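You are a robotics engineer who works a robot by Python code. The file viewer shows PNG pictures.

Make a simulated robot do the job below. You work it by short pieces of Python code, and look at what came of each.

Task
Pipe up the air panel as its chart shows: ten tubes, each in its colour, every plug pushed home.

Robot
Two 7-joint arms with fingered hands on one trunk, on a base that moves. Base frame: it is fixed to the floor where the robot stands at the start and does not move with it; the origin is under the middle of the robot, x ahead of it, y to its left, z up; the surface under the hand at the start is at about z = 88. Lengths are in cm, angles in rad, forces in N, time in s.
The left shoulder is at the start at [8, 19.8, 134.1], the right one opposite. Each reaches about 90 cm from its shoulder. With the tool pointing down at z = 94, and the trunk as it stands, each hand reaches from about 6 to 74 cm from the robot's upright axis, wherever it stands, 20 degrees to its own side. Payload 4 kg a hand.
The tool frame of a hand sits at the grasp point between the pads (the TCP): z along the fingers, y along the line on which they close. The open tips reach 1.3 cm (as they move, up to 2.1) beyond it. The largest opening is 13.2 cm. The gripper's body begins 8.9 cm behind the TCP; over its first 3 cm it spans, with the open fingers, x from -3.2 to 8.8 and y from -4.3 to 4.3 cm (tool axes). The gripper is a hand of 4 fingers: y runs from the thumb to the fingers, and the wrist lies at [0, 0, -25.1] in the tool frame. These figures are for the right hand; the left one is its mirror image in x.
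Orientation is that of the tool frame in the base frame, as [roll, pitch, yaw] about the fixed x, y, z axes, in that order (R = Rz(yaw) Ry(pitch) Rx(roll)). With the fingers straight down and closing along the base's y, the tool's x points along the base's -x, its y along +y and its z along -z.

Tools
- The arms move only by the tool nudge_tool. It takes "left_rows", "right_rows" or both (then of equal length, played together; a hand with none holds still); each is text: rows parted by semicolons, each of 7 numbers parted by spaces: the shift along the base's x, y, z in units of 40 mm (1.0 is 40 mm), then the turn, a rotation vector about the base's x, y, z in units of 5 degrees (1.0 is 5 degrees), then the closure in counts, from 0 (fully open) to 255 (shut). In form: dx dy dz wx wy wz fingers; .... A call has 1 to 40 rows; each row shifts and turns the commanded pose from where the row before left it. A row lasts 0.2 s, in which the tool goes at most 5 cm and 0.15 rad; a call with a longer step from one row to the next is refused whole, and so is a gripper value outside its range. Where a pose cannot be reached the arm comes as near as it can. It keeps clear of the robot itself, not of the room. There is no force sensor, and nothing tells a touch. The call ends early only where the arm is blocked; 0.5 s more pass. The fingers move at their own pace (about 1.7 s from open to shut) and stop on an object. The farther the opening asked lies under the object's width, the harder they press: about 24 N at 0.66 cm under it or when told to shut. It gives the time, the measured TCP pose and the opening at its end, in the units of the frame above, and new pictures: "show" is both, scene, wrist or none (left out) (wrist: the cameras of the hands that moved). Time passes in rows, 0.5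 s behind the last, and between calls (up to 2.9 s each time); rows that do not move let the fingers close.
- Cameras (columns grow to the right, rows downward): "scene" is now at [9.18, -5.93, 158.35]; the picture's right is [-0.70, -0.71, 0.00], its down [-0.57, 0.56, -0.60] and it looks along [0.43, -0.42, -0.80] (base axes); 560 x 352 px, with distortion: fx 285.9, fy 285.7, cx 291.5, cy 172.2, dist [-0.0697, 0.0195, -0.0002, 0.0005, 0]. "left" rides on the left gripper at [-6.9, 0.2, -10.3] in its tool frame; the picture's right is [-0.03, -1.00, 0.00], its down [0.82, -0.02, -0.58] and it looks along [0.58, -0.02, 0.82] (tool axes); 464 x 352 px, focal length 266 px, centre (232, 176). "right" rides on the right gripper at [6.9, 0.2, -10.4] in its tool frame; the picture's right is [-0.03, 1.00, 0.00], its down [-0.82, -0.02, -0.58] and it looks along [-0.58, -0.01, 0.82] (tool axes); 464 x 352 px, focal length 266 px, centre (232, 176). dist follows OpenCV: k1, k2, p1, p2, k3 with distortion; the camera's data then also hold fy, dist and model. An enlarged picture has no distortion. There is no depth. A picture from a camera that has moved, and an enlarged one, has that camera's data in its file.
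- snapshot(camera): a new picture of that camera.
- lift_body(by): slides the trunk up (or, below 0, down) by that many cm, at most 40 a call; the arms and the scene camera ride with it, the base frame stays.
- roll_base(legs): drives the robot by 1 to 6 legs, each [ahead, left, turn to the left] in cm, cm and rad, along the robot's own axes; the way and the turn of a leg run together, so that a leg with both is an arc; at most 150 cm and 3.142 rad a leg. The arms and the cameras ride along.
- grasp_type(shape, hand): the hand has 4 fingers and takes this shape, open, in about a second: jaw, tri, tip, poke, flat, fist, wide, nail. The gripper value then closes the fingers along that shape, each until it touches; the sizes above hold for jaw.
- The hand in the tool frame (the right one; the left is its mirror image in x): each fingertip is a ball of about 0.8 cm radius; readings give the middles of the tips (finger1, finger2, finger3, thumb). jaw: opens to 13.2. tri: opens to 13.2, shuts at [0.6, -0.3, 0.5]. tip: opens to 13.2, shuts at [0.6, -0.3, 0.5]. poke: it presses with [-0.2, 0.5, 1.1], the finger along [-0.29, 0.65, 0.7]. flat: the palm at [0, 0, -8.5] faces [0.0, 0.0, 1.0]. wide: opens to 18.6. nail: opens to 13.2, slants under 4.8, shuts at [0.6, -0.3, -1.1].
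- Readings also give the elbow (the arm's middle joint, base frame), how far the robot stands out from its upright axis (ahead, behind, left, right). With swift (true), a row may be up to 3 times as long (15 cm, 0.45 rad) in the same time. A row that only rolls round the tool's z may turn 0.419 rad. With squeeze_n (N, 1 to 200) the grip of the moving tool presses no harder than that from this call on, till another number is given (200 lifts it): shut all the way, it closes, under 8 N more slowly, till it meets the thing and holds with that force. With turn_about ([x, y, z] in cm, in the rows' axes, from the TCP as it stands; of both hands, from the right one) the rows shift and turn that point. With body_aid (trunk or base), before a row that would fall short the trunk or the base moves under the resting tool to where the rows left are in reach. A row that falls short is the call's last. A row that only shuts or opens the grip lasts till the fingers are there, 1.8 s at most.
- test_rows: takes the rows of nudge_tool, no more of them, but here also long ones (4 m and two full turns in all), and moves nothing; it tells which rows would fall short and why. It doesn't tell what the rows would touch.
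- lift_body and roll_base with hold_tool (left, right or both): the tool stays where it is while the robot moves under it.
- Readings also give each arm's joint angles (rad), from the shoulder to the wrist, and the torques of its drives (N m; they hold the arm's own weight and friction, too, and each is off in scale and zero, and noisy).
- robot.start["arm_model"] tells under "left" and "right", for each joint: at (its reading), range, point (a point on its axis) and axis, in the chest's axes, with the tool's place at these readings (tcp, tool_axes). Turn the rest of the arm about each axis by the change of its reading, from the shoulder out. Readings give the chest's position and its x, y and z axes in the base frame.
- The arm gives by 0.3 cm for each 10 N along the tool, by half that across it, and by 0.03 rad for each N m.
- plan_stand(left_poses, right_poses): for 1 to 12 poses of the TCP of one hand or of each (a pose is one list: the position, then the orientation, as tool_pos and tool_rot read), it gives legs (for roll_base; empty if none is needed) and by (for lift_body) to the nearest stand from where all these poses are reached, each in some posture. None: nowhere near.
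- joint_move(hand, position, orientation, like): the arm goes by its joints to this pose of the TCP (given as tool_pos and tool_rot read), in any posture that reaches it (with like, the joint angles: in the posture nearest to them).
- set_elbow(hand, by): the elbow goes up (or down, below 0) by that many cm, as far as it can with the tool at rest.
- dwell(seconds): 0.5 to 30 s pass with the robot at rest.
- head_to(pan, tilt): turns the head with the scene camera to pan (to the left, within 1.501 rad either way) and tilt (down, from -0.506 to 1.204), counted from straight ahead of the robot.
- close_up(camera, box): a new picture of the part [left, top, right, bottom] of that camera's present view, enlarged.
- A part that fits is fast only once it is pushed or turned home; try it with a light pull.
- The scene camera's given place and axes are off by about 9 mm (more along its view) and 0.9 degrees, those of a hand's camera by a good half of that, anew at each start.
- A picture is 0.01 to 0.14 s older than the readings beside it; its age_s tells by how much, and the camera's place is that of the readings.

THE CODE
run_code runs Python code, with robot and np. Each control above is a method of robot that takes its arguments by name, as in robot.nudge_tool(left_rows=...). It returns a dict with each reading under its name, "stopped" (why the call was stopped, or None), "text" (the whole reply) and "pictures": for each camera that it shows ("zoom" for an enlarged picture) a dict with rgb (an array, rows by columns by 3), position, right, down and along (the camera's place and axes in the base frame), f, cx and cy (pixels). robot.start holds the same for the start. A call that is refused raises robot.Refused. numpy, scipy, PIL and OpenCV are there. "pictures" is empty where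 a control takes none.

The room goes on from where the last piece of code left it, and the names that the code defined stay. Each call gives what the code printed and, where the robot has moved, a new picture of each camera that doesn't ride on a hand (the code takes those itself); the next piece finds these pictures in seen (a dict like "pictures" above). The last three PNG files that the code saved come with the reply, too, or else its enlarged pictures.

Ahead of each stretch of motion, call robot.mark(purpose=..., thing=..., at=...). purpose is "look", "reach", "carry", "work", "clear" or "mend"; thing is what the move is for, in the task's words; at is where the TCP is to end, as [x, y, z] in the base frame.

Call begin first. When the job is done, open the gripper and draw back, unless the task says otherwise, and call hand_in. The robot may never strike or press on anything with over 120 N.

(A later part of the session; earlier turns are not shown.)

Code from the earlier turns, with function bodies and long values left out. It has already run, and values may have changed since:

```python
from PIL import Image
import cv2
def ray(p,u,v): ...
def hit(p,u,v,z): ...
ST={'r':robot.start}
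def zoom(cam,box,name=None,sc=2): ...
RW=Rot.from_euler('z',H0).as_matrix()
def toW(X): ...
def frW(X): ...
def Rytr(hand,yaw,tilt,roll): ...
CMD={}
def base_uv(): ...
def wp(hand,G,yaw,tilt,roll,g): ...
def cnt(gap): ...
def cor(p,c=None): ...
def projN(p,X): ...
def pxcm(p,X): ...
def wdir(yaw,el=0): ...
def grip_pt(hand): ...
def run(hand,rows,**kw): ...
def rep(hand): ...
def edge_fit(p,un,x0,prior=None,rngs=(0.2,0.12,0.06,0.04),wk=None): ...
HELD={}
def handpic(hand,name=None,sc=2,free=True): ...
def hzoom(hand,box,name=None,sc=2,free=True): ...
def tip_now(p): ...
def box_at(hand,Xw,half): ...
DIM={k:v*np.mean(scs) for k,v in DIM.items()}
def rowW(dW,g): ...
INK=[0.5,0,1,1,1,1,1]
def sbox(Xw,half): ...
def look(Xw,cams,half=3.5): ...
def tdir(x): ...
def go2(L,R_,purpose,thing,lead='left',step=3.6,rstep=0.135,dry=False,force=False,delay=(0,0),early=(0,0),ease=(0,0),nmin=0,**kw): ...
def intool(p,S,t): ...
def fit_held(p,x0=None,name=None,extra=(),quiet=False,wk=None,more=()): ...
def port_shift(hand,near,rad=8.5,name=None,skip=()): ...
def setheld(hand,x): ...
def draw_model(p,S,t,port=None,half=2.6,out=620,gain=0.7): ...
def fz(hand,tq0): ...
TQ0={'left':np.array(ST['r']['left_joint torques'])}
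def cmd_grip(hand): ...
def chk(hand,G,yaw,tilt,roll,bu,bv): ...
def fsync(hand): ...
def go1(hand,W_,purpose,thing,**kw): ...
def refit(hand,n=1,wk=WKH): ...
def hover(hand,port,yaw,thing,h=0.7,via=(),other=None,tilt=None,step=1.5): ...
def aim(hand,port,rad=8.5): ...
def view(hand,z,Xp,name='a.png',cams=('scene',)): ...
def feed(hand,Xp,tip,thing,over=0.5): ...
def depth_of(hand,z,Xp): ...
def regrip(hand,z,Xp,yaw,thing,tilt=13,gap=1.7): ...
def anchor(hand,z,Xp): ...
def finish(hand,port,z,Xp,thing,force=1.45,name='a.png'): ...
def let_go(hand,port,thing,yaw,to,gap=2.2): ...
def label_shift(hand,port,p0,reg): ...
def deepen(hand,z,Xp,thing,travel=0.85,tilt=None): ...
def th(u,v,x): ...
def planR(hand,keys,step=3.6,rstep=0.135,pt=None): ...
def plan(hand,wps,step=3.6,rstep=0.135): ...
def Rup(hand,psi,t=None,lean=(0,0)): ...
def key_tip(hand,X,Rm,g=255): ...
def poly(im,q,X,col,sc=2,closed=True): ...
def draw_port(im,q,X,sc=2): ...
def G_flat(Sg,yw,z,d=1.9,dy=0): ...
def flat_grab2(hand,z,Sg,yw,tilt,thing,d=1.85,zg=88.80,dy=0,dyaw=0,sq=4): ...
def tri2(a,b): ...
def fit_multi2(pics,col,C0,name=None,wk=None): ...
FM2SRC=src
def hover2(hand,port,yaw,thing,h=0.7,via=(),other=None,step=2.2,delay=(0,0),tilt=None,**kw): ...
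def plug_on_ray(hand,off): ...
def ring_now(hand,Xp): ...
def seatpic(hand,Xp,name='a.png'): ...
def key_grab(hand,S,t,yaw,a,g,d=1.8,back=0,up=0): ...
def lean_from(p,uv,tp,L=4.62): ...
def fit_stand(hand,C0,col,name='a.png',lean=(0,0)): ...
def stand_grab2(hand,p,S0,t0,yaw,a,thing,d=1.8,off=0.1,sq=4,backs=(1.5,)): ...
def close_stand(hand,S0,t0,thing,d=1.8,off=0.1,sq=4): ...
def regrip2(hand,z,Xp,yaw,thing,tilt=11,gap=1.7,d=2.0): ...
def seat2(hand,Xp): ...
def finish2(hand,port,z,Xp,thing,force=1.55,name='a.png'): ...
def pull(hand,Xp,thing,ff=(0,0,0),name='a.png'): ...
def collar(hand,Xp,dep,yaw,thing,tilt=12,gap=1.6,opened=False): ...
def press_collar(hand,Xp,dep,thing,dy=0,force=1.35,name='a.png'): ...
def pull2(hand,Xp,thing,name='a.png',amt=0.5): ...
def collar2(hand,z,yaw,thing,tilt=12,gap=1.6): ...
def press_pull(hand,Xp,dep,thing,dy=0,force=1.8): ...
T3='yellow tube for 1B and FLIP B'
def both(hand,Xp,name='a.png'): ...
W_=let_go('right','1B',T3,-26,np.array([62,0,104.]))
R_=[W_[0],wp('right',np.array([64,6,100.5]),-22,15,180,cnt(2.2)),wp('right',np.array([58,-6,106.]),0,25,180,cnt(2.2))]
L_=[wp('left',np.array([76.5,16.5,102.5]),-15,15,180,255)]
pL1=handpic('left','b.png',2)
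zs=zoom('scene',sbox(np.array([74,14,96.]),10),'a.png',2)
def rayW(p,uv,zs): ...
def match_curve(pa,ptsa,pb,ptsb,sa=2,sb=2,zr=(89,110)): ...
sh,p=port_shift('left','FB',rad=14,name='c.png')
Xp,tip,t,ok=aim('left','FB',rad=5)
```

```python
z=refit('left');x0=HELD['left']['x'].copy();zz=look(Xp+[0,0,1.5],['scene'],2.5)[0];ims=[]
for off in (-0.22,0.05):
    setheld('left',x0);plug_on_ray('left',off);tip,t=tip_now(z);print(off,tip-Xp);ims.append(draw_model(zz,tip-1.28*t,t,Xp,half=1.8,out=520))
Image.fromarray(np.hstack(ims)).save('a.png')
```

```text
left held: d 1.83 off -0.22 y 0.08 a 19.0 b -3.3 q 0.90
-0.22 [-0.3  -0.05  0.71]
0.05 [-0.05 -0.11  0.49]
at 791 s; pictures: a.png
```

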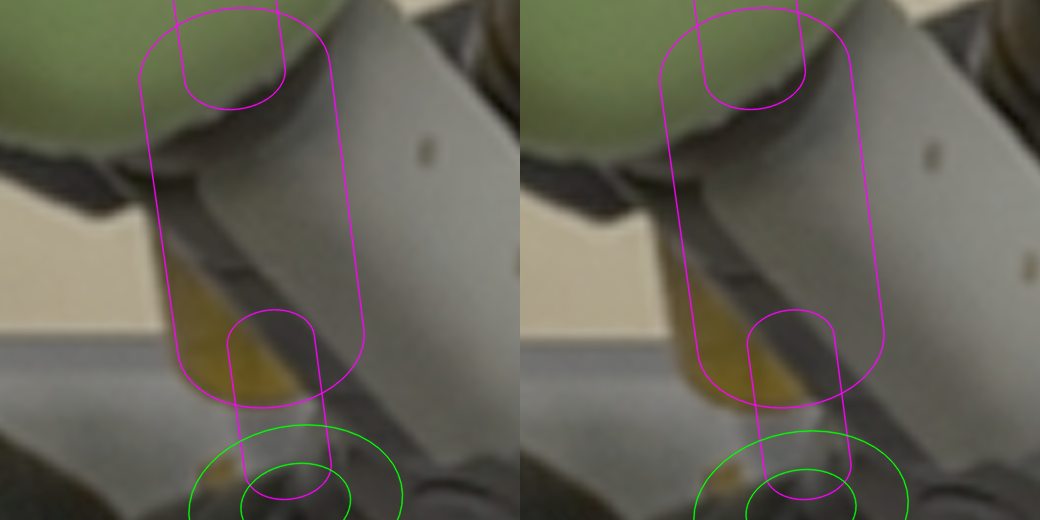

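```python
setheld('left',x0);plug_on_ray('left',-0.05);tip,t=tip_now(z);print(tip-Xp)
z=feed('left',Xp,tip,T3,over=0.8);rep('left');both('left',Xp,'a.png')
```

```text
[-0.14 -0.09  0.57]
left held: d 1.72 off -0.23 y 0.08 a 19.2 b -3.3 q 0.90
t 792.6 F [1.4 0.4 4.4] tip-port [-0.04  0.07 -0.14] axis [-0.02  0.02 -1.  ]
left t 792.6 grip [77.84 14.59 95.92] ytr [-21.5  17.8 170.9] gap 0.18 meas-cmd [ 0.1  -0.05  0.2 ] tq [0.38, 15.53, 9.31, 4.39, 0.3, -0.18, -0.02]
at 793 s; pictures: scene, a.png
```

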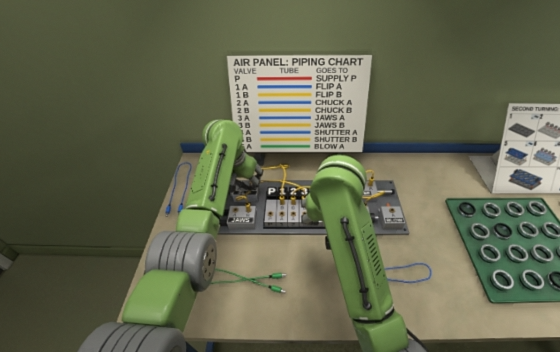

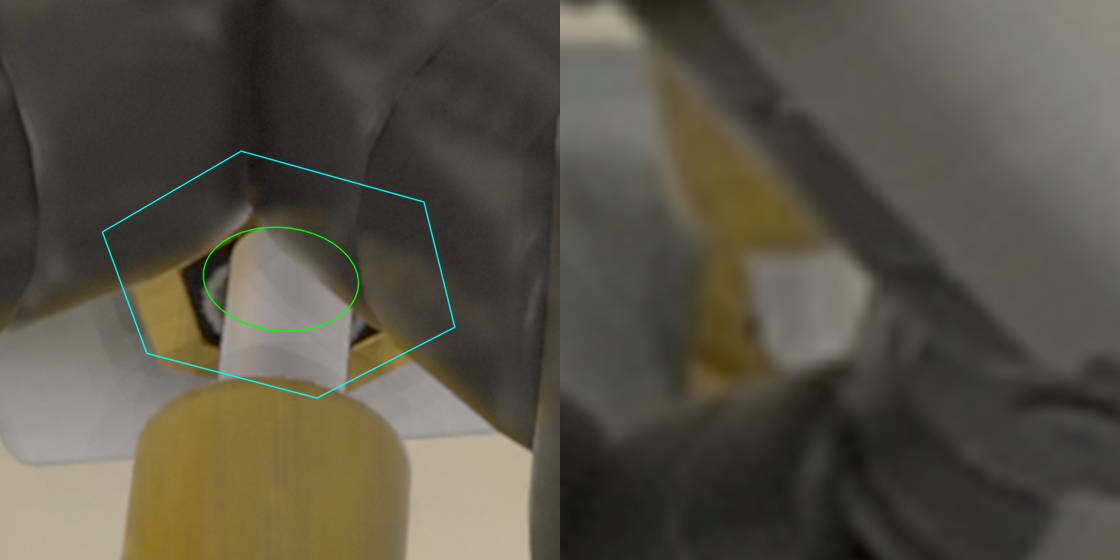

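```python
print(DIM)
zt=hzoom('left',box_at('left',Xp,0.9),free=False);q=cor(zt);im=cv2.resize(np.clip(255*(np.asarray(zt['rgb'])/255.)**0.55,0,255).astype(np.uint8),None,fx=2,fy=2,interpolation=cv2.INTER_CUBIC);Image.fromarray(im).save('a.png');print(projN(q,frW(Xp))*2,pxcm(q,frW(Xp))*2,q['along'])
sh,p=port_shift('left','FB',rad=14,name='c.png')
```

```text
{'rs': np.float64(0.29874240028693777), 'ls': np.float64(1.2663364979509253), 'lb': np.float64(2.6022456943037255), 'rbo': np.float64(0.34039502481008865), 'lbo': np.float64(0.8014520959642654), 'rt': np.float64(0.1985825298941044), 'rb': np.float64(0.6431405708355216)}
[[464.34 351.74]] 202.10005212843436 [ 0.62 -0.5  -0.6 ]
[]
at 793 s; pictures: a.png, c.png
```

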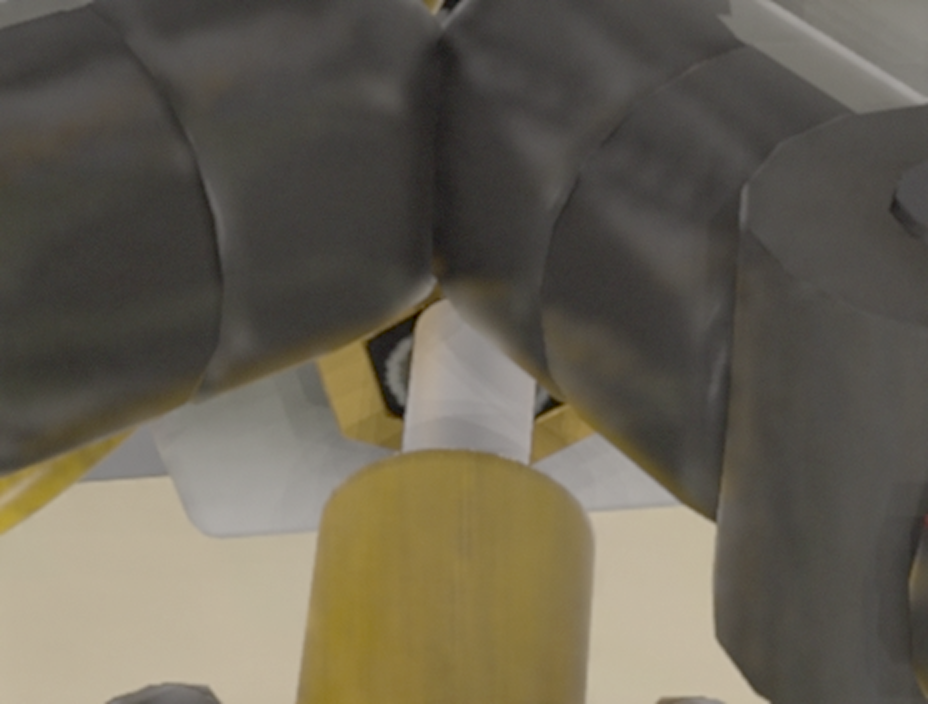

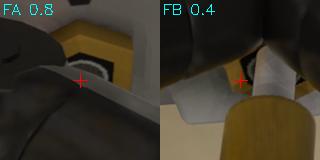

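```python
a_=toW(hit(q,475/2,333/2,93.13));b_=toW(hit(q,467/2,372/2,93.13));dv=b_-a_;print(a_,b_,dv)
Xp=b_;robot.mark(purpose='work',thing=T3,at=list((CMD['left'][0]+RW@dv-[0,0,0.5]).round(1)))
run('left',[rowW([0.03,0,0.4],255),rowW([dv[0]+0.03,dv[1],0.05],255),rowW([0,0,-0.45],255),rowW([0,0,-0.35],255),rowW([0,0,-0.3],255)]);rep('left');print(fz('left',TQ0['left']))
z=refit('left',wk=INK);both('left',Xp,'a.png')
```

```text
[77.42 14.61 93.13] [77.7  14.52 93.13] [ 0.28 -0.1   0.  ]
left t 794.1 grip [78.11 14.42 94.87] ytr [-22.1  17.4 170.4] gap 0.1 meas-cmd [ 0.03 -0.12 -0.18] tq [0.06, 18.28, 12.45, 6.16, 0.36, 0.18, 0.01]
[ 1.21  0.45 -0.58]
left held: d -0.92 off -2.32 y -0.37 a 0.2 b -3.4 q 0.27
at 795 s; pictures: scene, a.png
```

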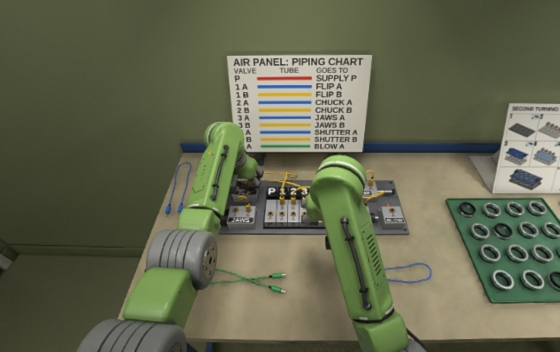

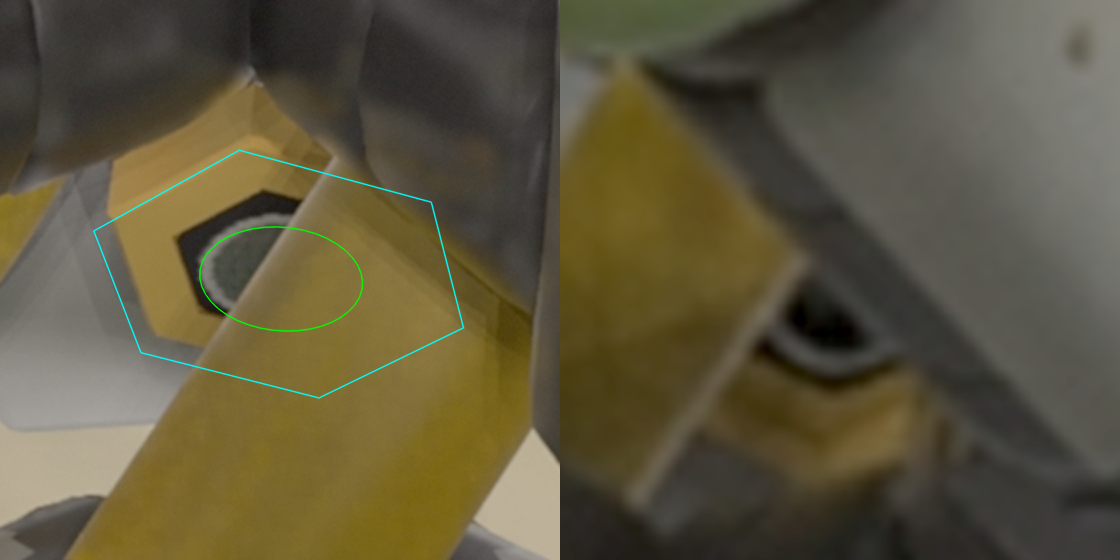

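```python
handpic('left','b.png',2,free=False);zs=zoom('scene',sbox(np.array([77,15,95.]),6),'a.png',2);print(ST['r']['left_fingertips'])
```

```text
[[-1.78, 0.69, 0.49], [1.77, 0.7, 0.33], [1.78, -0.51, 0.39], [-1.79, -0.51, 0.37]]
at 795 s; pictures: b.png, a.png
```

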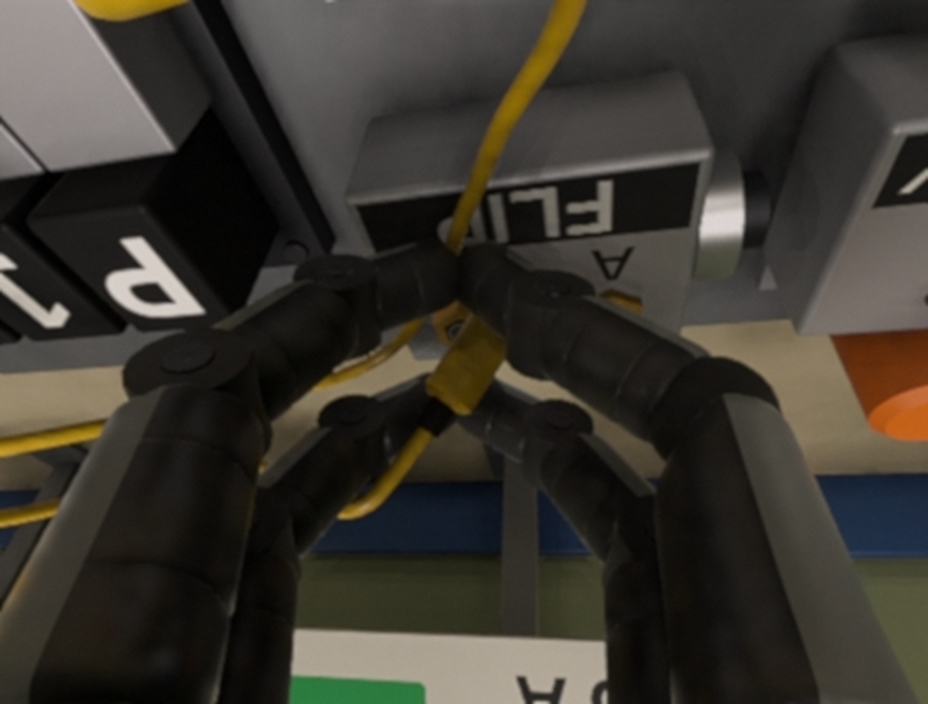

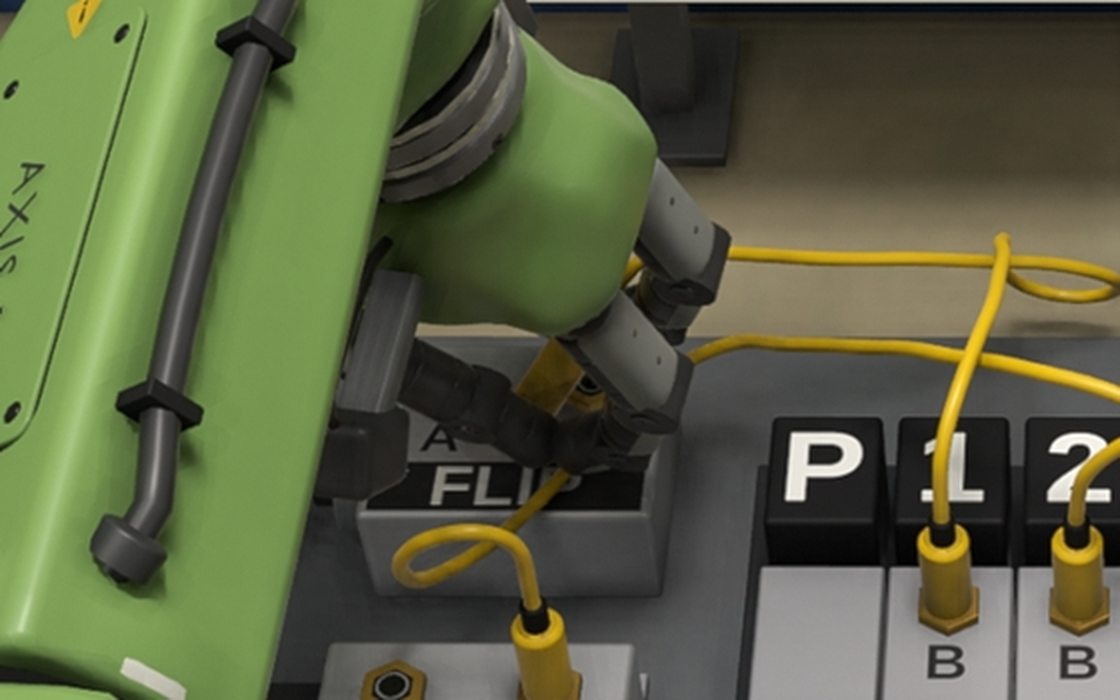

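```python
print(FM2SRC)
zh=hzoom('left',[170,130,300,260],'b.png',free=False);zs=zoom('scene',sbox(np.array([77,15.5,95.]),2.5),'a.png',2)
```

```text
    for dl in [-l0*0.5,-l0,(0,0),-l0*0.75,-l0*0.25,-l0*1.25,-l0*1.5,(.15,0),(0,.15),(0,-.15),(-.15,0)]:
        l=l0+dl;sc,y=one(np.r_[C+1.3*tdir(l),l])
        if best is None or sc>best[0]: best=(sc,y)
        if sc>0.66: break
    sc,y=best;S,t=y[:3],tdir(y[3:5]);print('shoulder',S,'axis',t,'tip',S+1.28*t,'lean %.0f q %.2f'%(np.degrees(np.arccos(-t[2])),sc),y[8:])
    if name:
        ims=[]
        for i,(p,q) in enumerate(zip(pics,q0)):
            Sb=frW(S)+y[5+3*i:8+3*i];k=pxcm(q,Sb);c=projN(q,Sb-1.1*RW@t)[0];im,back=crop(p,c,3*k,400);uv=(projN(q,model_pts(Sb,RW@t,q['position'])[0])-(c-3*k))*400/(6*k)
            for a in uv: cv2.circle(im,(int(a[0]*16-8),int(a[1]*16-8)),20,(255,0,255),-1,cv2.LINE_AA,4)
            ims.append(im)
        Image.fromarray(np.hstack(ims)).save(name)
    return S,t

at 795 s; pictures: b.png, a.png
```

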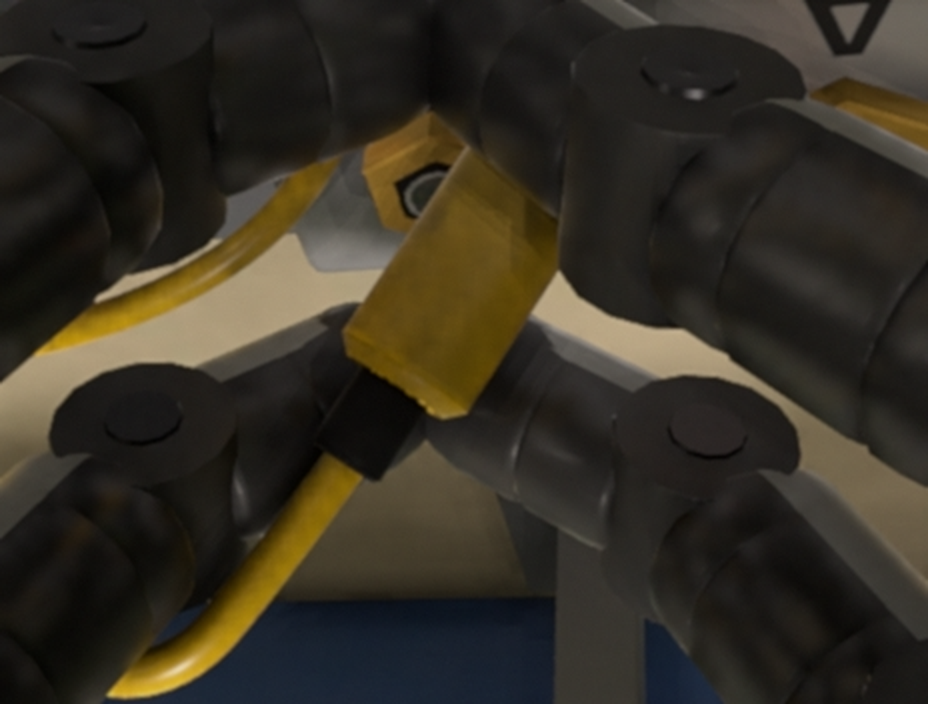

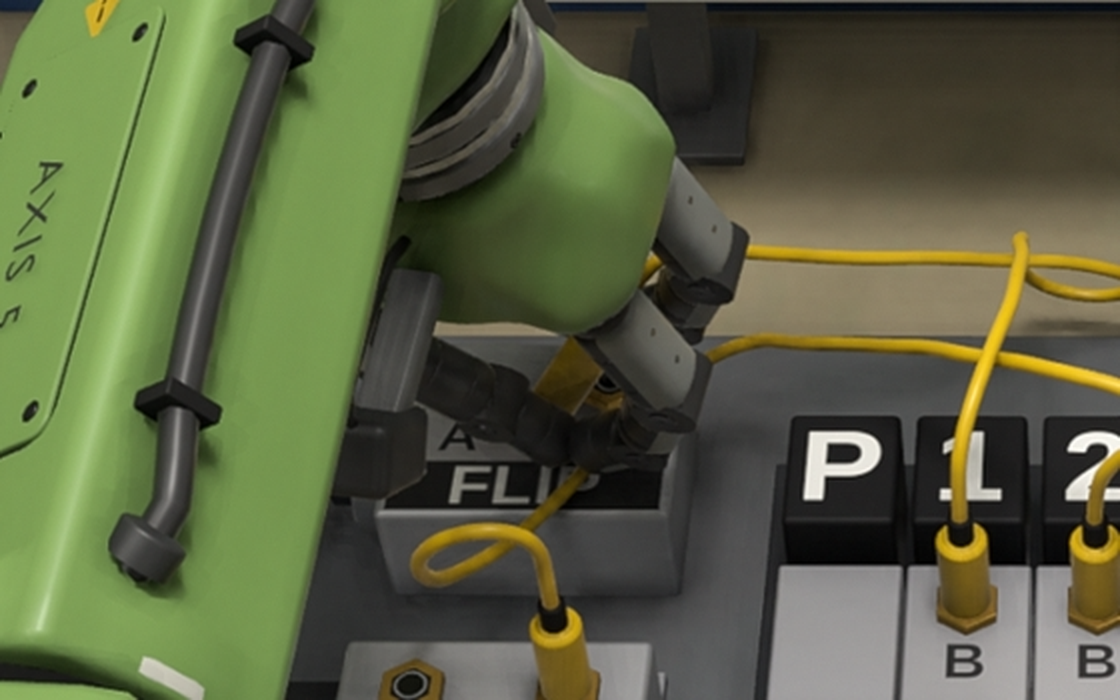

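```python
q=cor(zh);print(q['along'],toW(q['position']))
best=[]
for S0 in [toW(hit(q,530/2,165/2,z_)) for z_ in (93.6,93.9,94.3)]:
    top=None
    # direction from the picture: top of the body at (410,378)
    o,d=ray(q,410/2,378/2);ss=np.linspace(5,16,400);X=np.array([toW(o+s*d/np.linalg.norm(d)) for s in ss]);i=np.argmin(np.linalg.norm(X-S0,axis=1));top=X[i];t=(S0-top)/np.linalg.norm(S0-top);S0=top+2.55*t
    def un(x): return frW(x[:3]),RW@tdir(x[3:5]),DIM
    x,info=edge_fit(zh,un,np.r_[S0,t[:2]/-t[2]],prior=lambda x:np.array([0*x[0]]))
    sc=(info['w']/(1+(info['res']/np.maximum(info['w'],0.05)/1.5)**2)).sum()/len(info['w']);S,t=x[:3],tdir(x[3:5]);print(sc,S,t,'tip',S+1.28*t,'top',S-2.6*t);best.append((sc,S,t,info))
sc,S,t,info=max(best,key=lambda b:b[0]);Image.fromarray(np.hstack([draw_model(zh,S,t,Xp,half=3,out=520),draw_model(zs,S,t,Xp,half=3,out=520)])).save('a.png');print(grip_pt('left'));print(intool(zh,S,t))
```

```text
[ 0.62 -0.49 -0.61] [ 66.71  17.43 102.45]
0.42299914483011597 [76.44 15.78 93.61] [-0.3   0.56 -0.77] tip [76.05 16.5  92.62] top [77.22 14.32 95.61]
0.43065832763736067 [75.99 15.95 93.9 ] [-0.39  0.59 -0.71] tip [75.5  16.71 92.99] top [77.   14.4  95.73]
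0.4227724023031228 [76.44 15.78 93.61] [-0.3   0.56 -0.77] tip [76.05 16.5  92.62] top [77.22 14.32 95.61]
[78.11 14.42 94.87]
in tool: d 2.64 off -1.33 y 0.35 a 54.1 b -31.8
[ 2.64 -1.33  0.35  1.8  -1.06]
at 795 s; pictures: a.png
```

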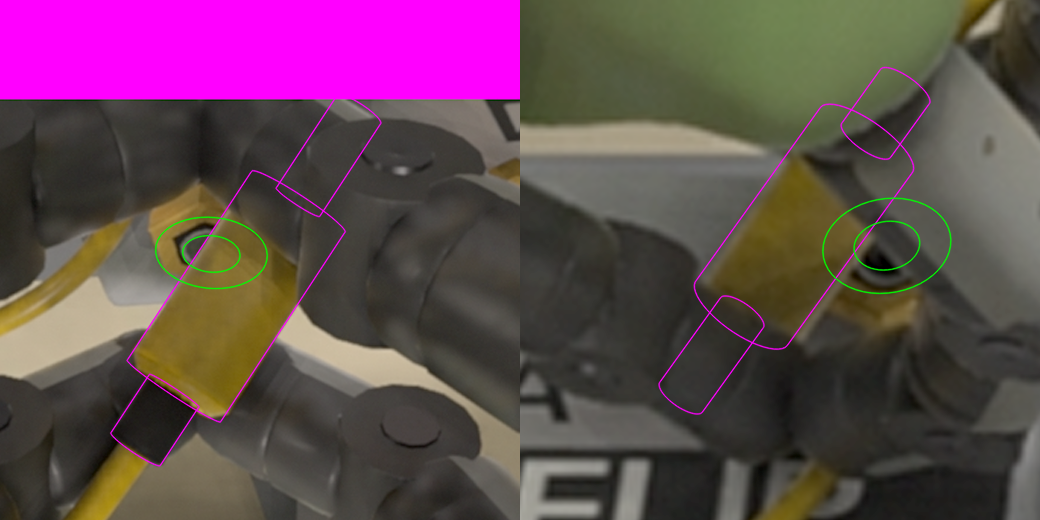

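```python
tipP=S+1.28*t;G=np.r_[tipP[:2],95.6]+1.3*wdir(-20)+0.6*wdir(-56);print(G)
g=cmd_grip('left')
go1('left',[wp('left',(g+G)/2+[0,0,0.2],-20,16,178,255),wp('left',G,-20,15,180,255)],'mend',T3,step=0.5,rstep=0.05)
zh=hzoom('left',[170,130,300,260],'b.png');zs=zoom('scene',sbox(np.array([77,15.5,95.]),2.5),'a.png',2)
```

```text
[77.06 15.77 95.6 ]
left t 796.1 grip [77.02 15.68 95.61] ytr [-19.5  15.2 180.3] gap 0.1 meas-cmd [-0.03 -0.09  0.  ] tq [0.95, 17.81, 12.49, 5.65, 0.4, 0.14, 0.03]
at 796 s; pictures: scene, b.png, a.png
```

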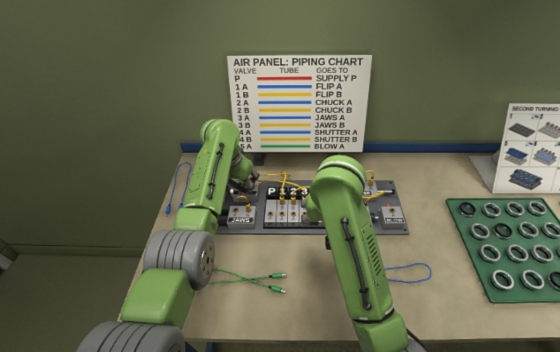

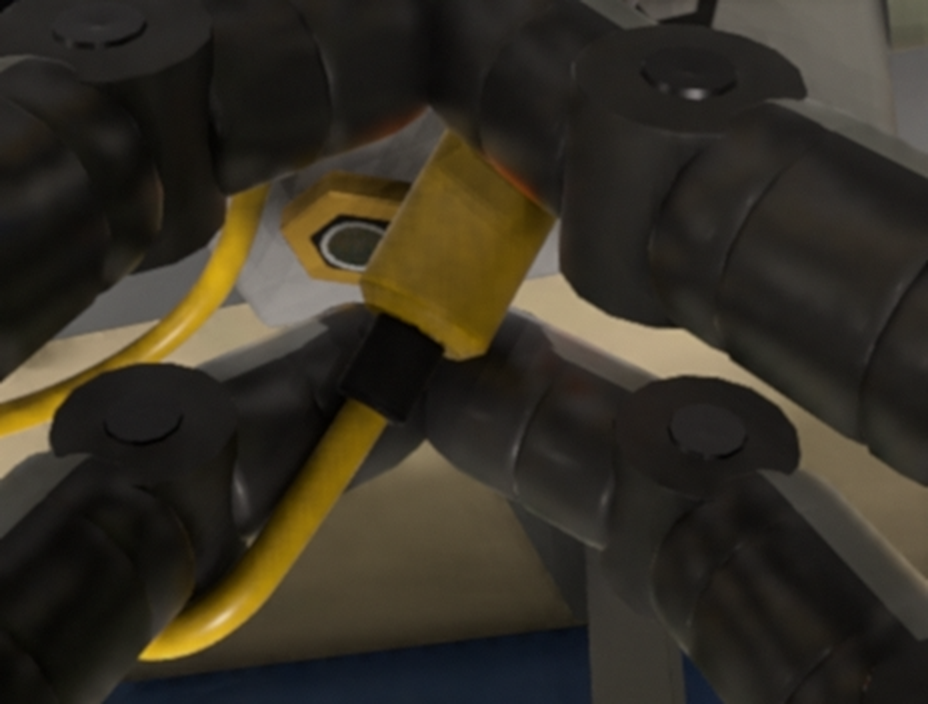

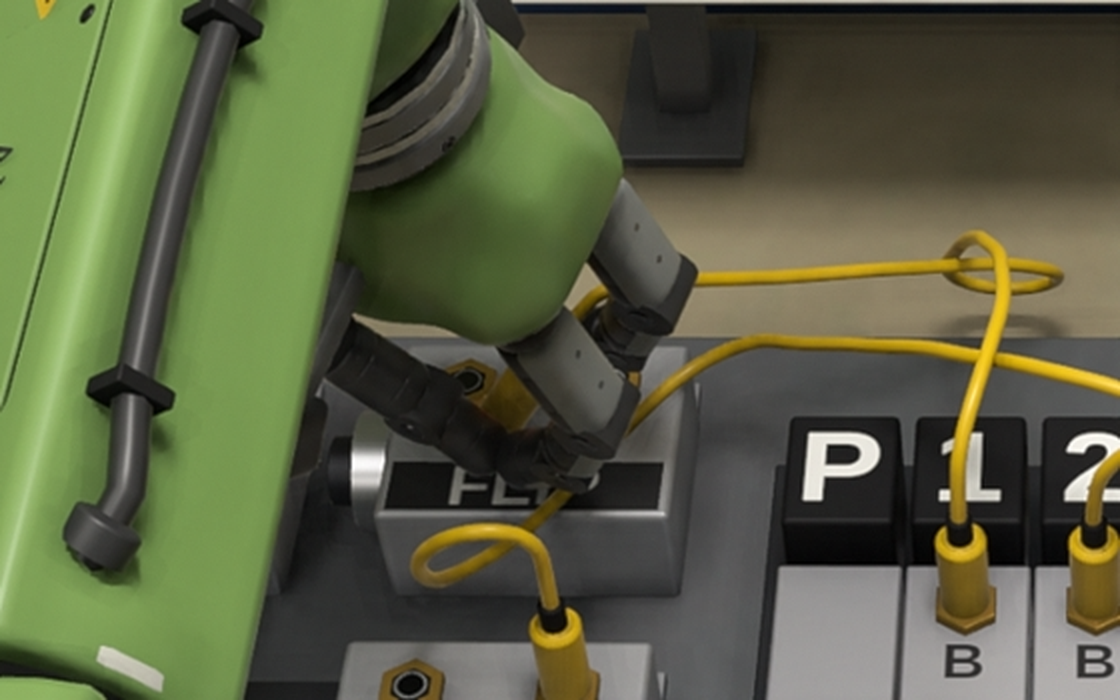

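```python
def fit_lean(zh,top_uv,zs_=(94.6,95.0,95.4,95.8),ts=None,ztip=92.72,name='a.png',other=None):
    q=cor(zh);best=[]
    for t0 in ts:
      t0=np.array(t0,float);t0/=np.linalg.norm(t0);zt=ztip+0.3*np.hypot(*t0[:2])-3.85*t0[2];top=toW(hit(q,top_uv[0]/2,top_uv[1]/2,zt));S0=top+2.57*t0
      def un(x): return frW(x[:3]),RW@tdir(x[3:5]),DIM
      x,info=edge_fit(zh,un,np.r_[S0,t0[:2]/-t0[2]],prior=lambda x:np.array([0*x[0]]))
      sc=(info['w']/(1+(info['res']/np.maximum(info['w'],0.05)/1.5)**2)).sum()/len(info['w']);S,t=x[:3],tdir(x[3:5]);print('%.2f'%sc,S,t,'tip',S+1.28*t,'top',S-2.6*t);best.append((sc,S,t))
    sc,S,t=max(best,key=lambda b:b[0]);Image.fromarray(np.hstack([draw_model(p,S,t,None,half=3,out=520) for p in [zh]+([other] if other else [])])).save(name);return S,t
S,t=fit_lean(zh,(425,322),ts=[(-0.39,0.59,-0.71),(-0.3,0.6,-0.75),(-0.45,0.55,-0.7),(-0.2,0.55,-0.8)],other=zs);print(intool(zh,S,t))
robot.mark(purpose='mend',thing=T3,at=list(CMD['left'][0].round(1)))
run('left',[rowW([0,0,0],cnt(1.7))])
zh=hzoom('left',[165,115,305,255],'b.png');zs=zoom('scene',sbox(np.array([77,15.5,95.]),2.5),'c.png',2)
```

```text
0.36 [75.67 17.27 93.62] [-0.21  0.57 -0.79] tip [75.41 18.   92.6 ] top [76.21 15.78 95.68]
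0.36 [75.66 17.28 93.63] [-0.21  0.58 -0.79] tip [75.39 18.02 92.62] top [76.21 15.78 95.68]
0.31 [75.38 17.38 93.78] [-0.27  0.59 -0.76] tip [75.03 18.13 92.81] top [76.09 15.84 95.76]
0.31 [75.29 17.48 93.89] [-0.29  0.62 -0.73] tip [74.92 18.27 92.95] top [76.04 15.87 95.8 ]
in tool: d 2.93 off -0.80 y 0.36 a 41.7 b -27.9
[ 2.93 -0.8   0.36  1.39 -0.93]
at 797 s; pictures: scene, a.png, b.png, c.png
```

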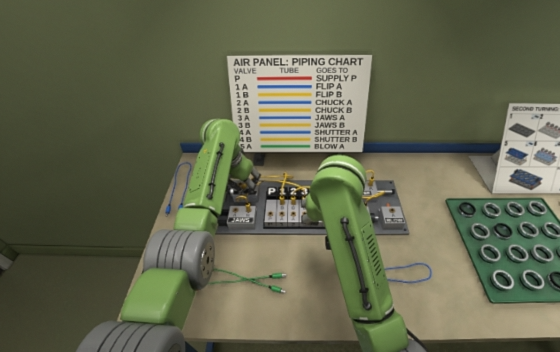

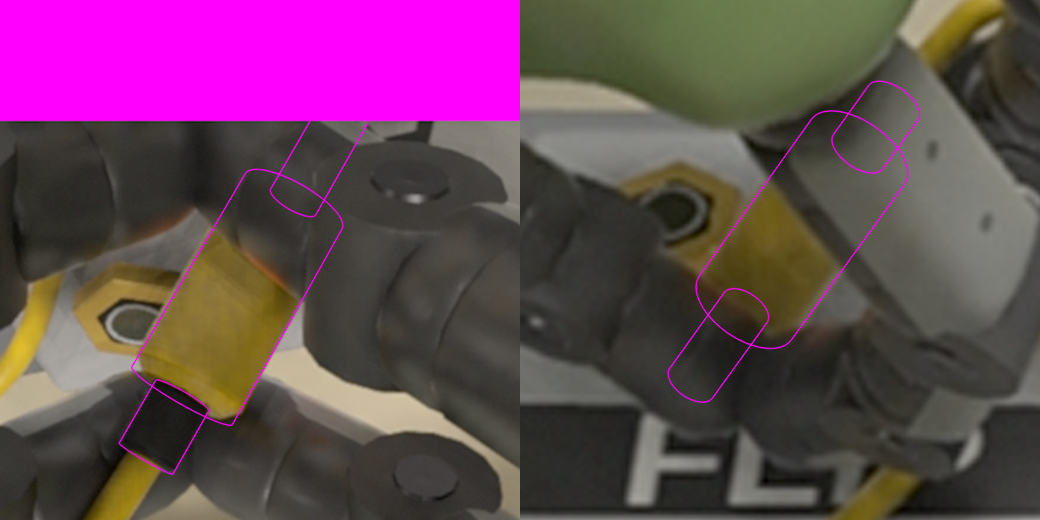

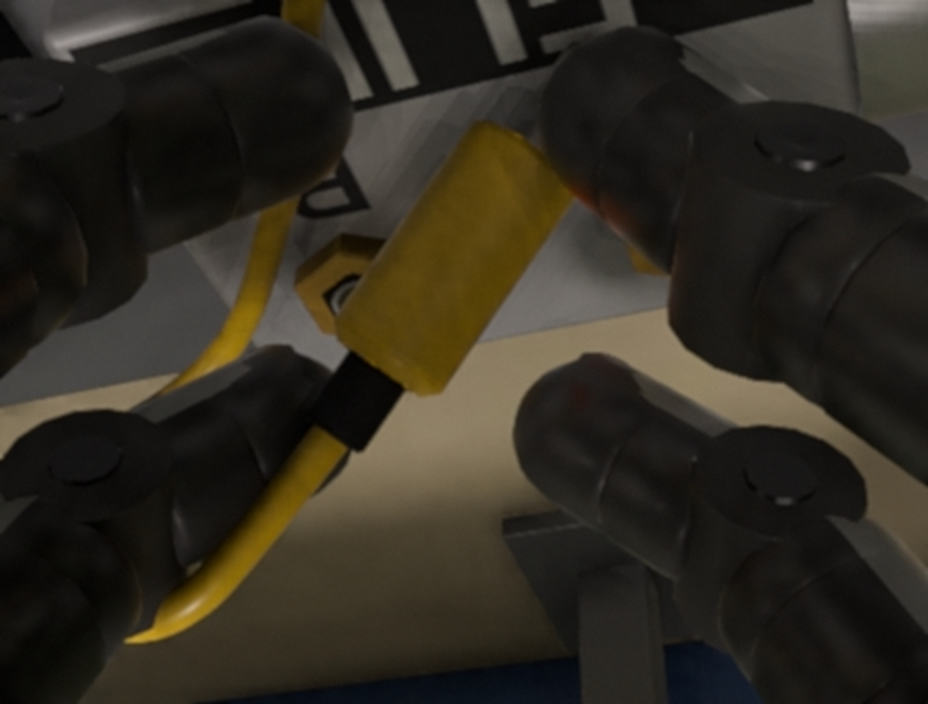

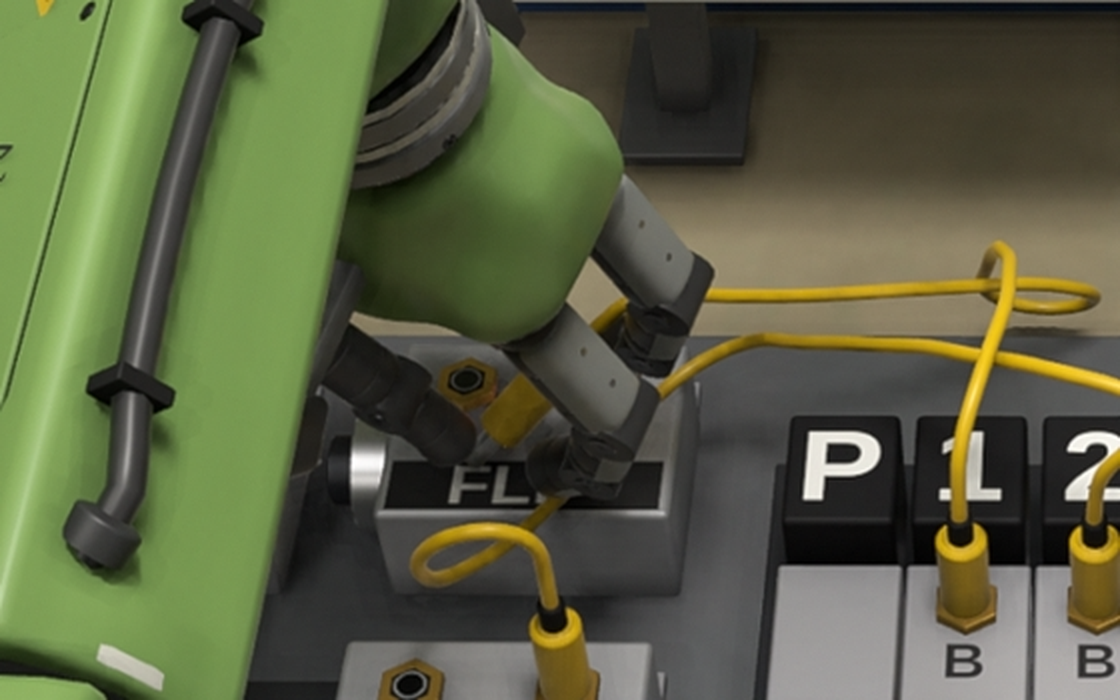

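```python
S,t=fit_lean(zh,(388,358),ts=[(-0.39,0.59,-0.71),(-0.3,0.6,-0.75),(-0.45,0.55,-0.7),(-0.2,0.6,-0.75),(-0.3,0.7,-0.65)],other=zs); print(intool(zh,S,t)); print(ST['r']['left_fingertips'])
```

```text
0.35 [75.   16.95 93.66] [-0.39  0.59 -0.7 ] tip [74.5  17.71 92.76] top [76.01 15.41 95.49]
0.49 [74.95 17.34 94.04] [-0.39  0.71 -0.59] tip [74.45 18.25 93.29] top [75.95 15.49 95.57]
0.32 [74.73 17.   93.84] [-0.47  0.6  -0.64] tip [74.13 17.77 93.02] top [75.95 15.43 95.52]
0.57 [75.4  17.19 93.7 ] [-0.28  0.69 -0.67] tip [75.04 18.06 92.85] top [76.13 15.4  95.45]
0.58 [75.41 17.18 93.69] [-0.28  0.69 -0.67] tip [75.05 18.06 92.83] top [76.15 15.4  95.44]
in tool: d 3.28 off -0.54 y 0.97 a 51.6 b -33.2
[ 3.28 -0.54  0.97  1.72 -1.11]
[[-1.81, 1.57, 0.44], [1.78, 1.54, 0.61], [1.77, -1.64, 0.49], [-1.8, -1.61, 0.53]]
at 797 s; pictures: a.png
```

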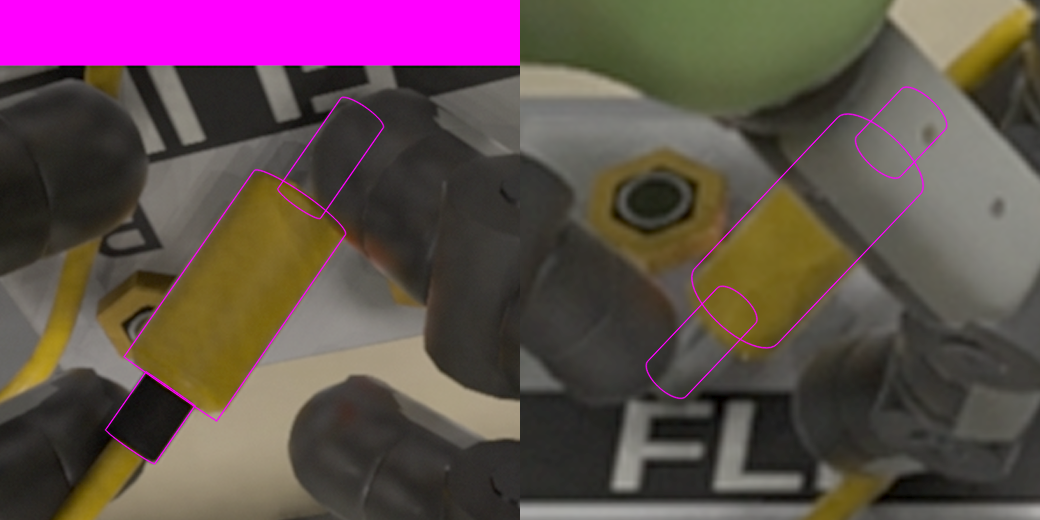

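```python
P,Rm=CMD['left'];ft=P+Rm@np.array([1.78,1.55,0.55]);print(toW(ft),RW.T@Rm[:,1])
def about_ft(yaw,tilt,dz=0):
    R2=Rytr('left',yaw,tilt,180);return (toW(ft-R2@np.array([0,1.55,0.05]))+[0,0,dz],R2,cnt(1.7))
k1,k2=about_ft(-36,7),about_ft(-52,-2,-0.25);print(k1[0],k2[0],chk('left',k2[0],-52,-2,180,*base_uv()[:2]))
go1('left',[k1,k2],'mend',T3,step=0.6,rstep=0.09)
zh=hzoom('left',[165,115,305,255],'b.png');zs=zoom('scene',sbox(np.array([77,15.5,95.]),2.5),'c.png',2)
```

```text
[76.52 14.31 95.55] [-0.34 -0.94  0.  ]
[77.43 15.57 95.6 ] [77.74 15.26 95.35] (True, array([ 67.,  33.,  41.,  17., 128.,  78.]))
rows 10 hand gap [20. 21. 21. 22. 22. 22. 22. 22. 23. 23. 23.] min 20.3 tcp dist [31. 31. 31. 32. 32. 32. 32. 32. 32. 32. 32.]
left True D,out,ex,ey,ez,bend
 [[ 60.  27.  35.  18. 124.  70.]
 [ 61.  29.  37.  18. 124.  75.]
 [ 63.  31.  39.  18. 124.  79.]
 [ 65.  33.  41.  18. 128.  74.]
 [ 67.  33.  41.  17. 128.  77.]
 [ 67.  33.  41.  17. 128.  78.]]
at 797 s; pictures: b.png, c.png
```

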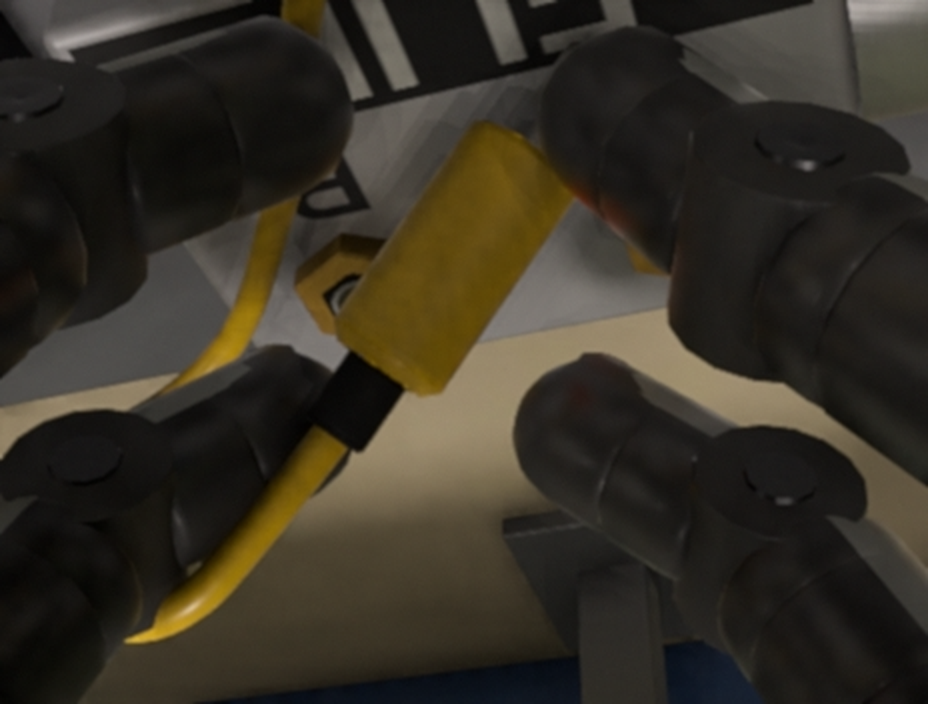

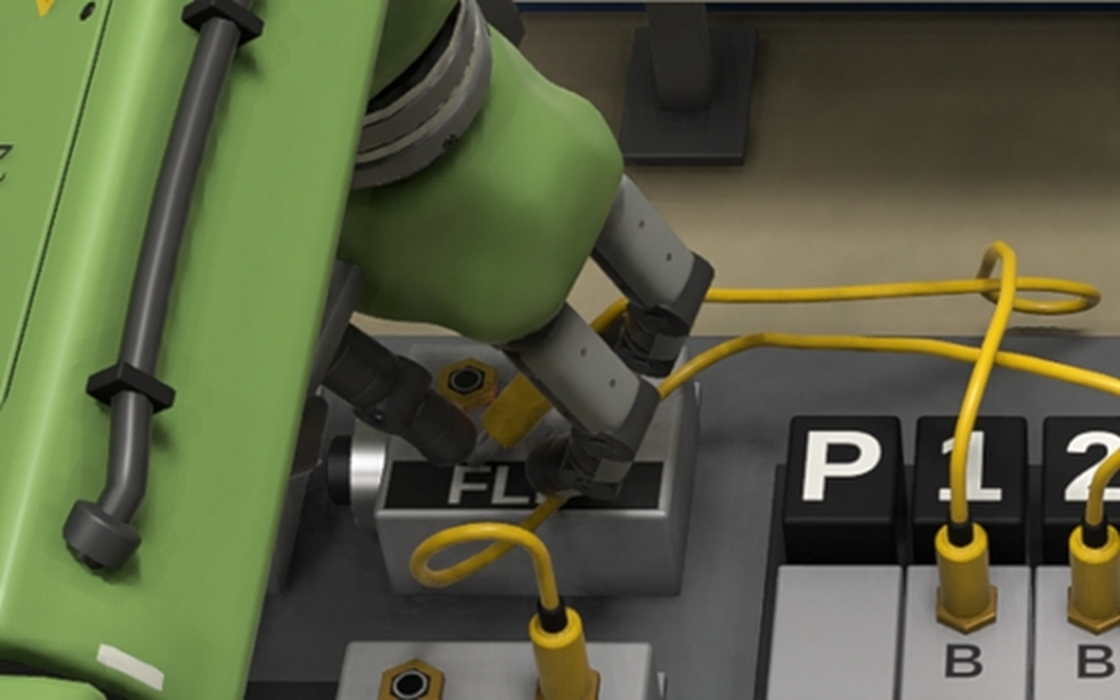

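```python
for yw_,tl in [(-52,4),(-52,8),(-50,10),(-45,5),(-60,10)]: print(yw_,tl,chk('left',about_ft(yw_,tl)[0],yw_,tl,180,*base_uv()[:2]))
```

```text
-52 4 (True, array([ 65.,  33.,  41.,  18., 128.,  74.]))
-52 8 (True, array([ 64.,  32.,  39.,  19., 124.,  79.]))
-50 10 (False, array([ 63.,  31.,  39.,  19., 123.,  78.]))
-45 5 (True, array([ 64.,  32.,  40.,  18., 125.,  78.]))
-60 10 (True, array([ 64.,  32.,  40.,  19., 125.,  76.]))
at 797 s; pictures: none, as the robot has not moved
```

```python
k1,k2=about_ft(-35,12),about_ft(-50,10,-0.25)
go1('left',[k1,k2],'mend',T3,step=0.6,rstep=0.09)
zh=hzoom('left',[165,115,305,255],'b.png');zs=zoom('scene',sbox(np.array([77,15.5,95.]),2.5),'c.png',2)
```

```text
left t 799.4 grip [77.69 15.35 95.18] ytr [-50.9  10.  179.2] gap 1.58 meas-cmd [-0.01  0.04 -0.17] tq [0.57, 20.82, 11.99, 5.33, 0.46, 0.18, -0.03]
at 799 s; pictures: scene, b.png, c.png
```

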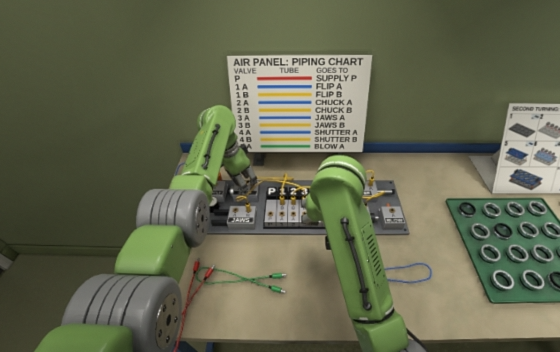

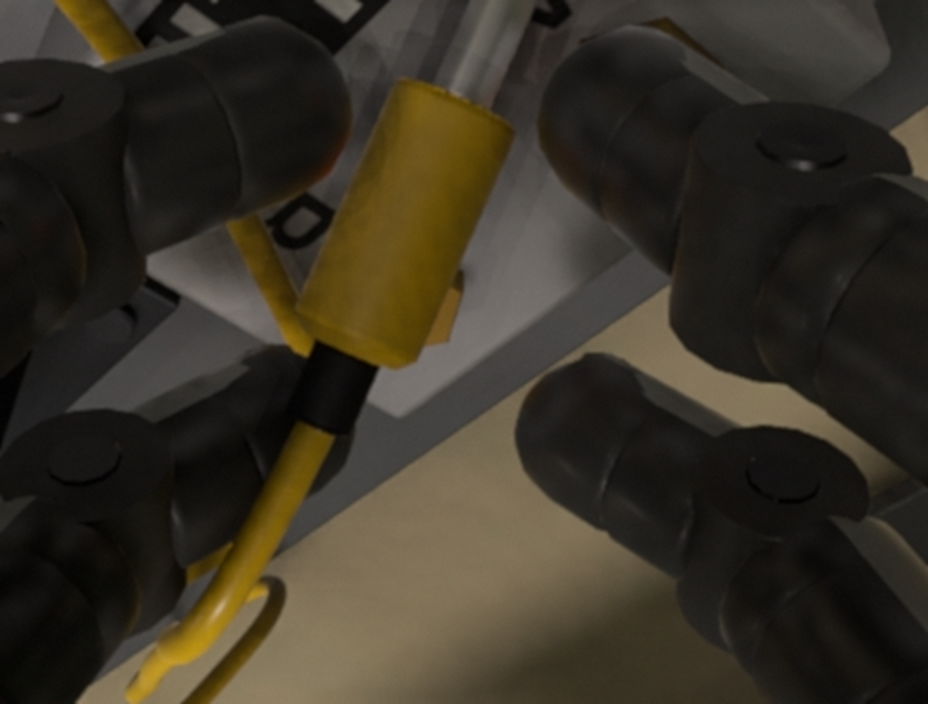

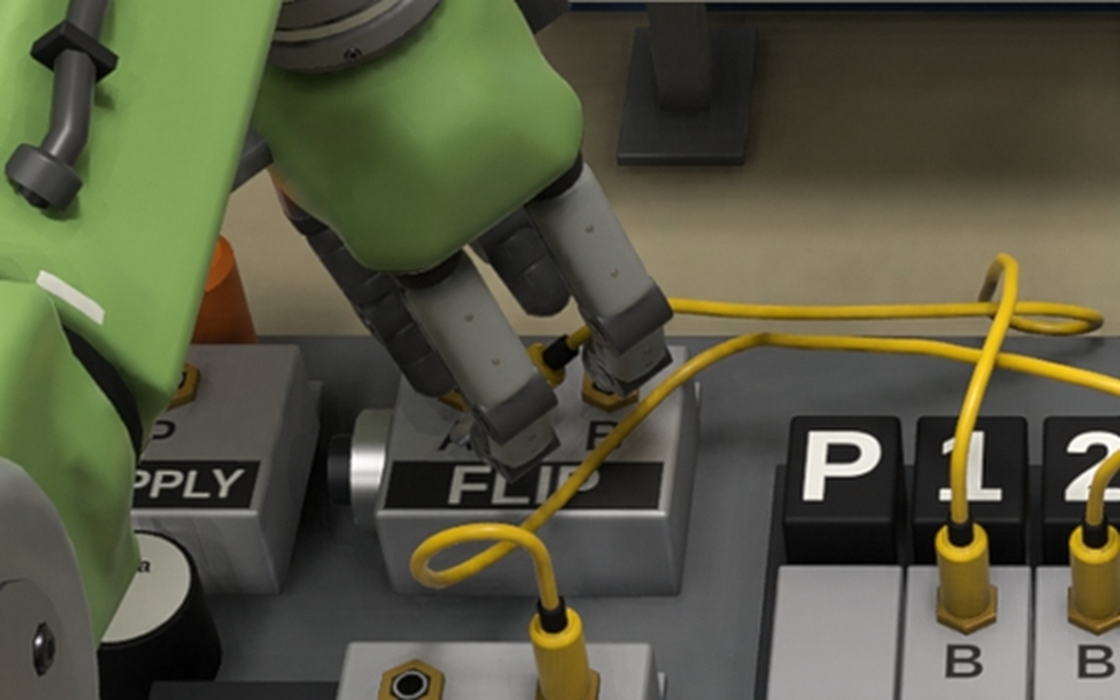

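```python
zh=hzoom('left',[165,90,305,240]);fit_held(zh,[3.8,-0.8,0.9,60/30,-20/30],'b.png');tip,t=tip_now(zh);S=tip-1.28*t;print(tip,t,S-2.6*t,S-3.4*t)
Image.fromarray(np.hstack([draw_model(p,S,t,None,half=3,out=520) for p in (zh,zs)])).save('a.png')
```

```text
left held: d 3.41 off -0.91 y 1.15 a 52.8 b -21.6 q 0.69
[75.84 18.45 92.68] [-0.13  0.72 -0.68] [76.33 15.66 95.34] [76.43 15.08 95.88]
at 799 s; pictures: b.png, a.png
```

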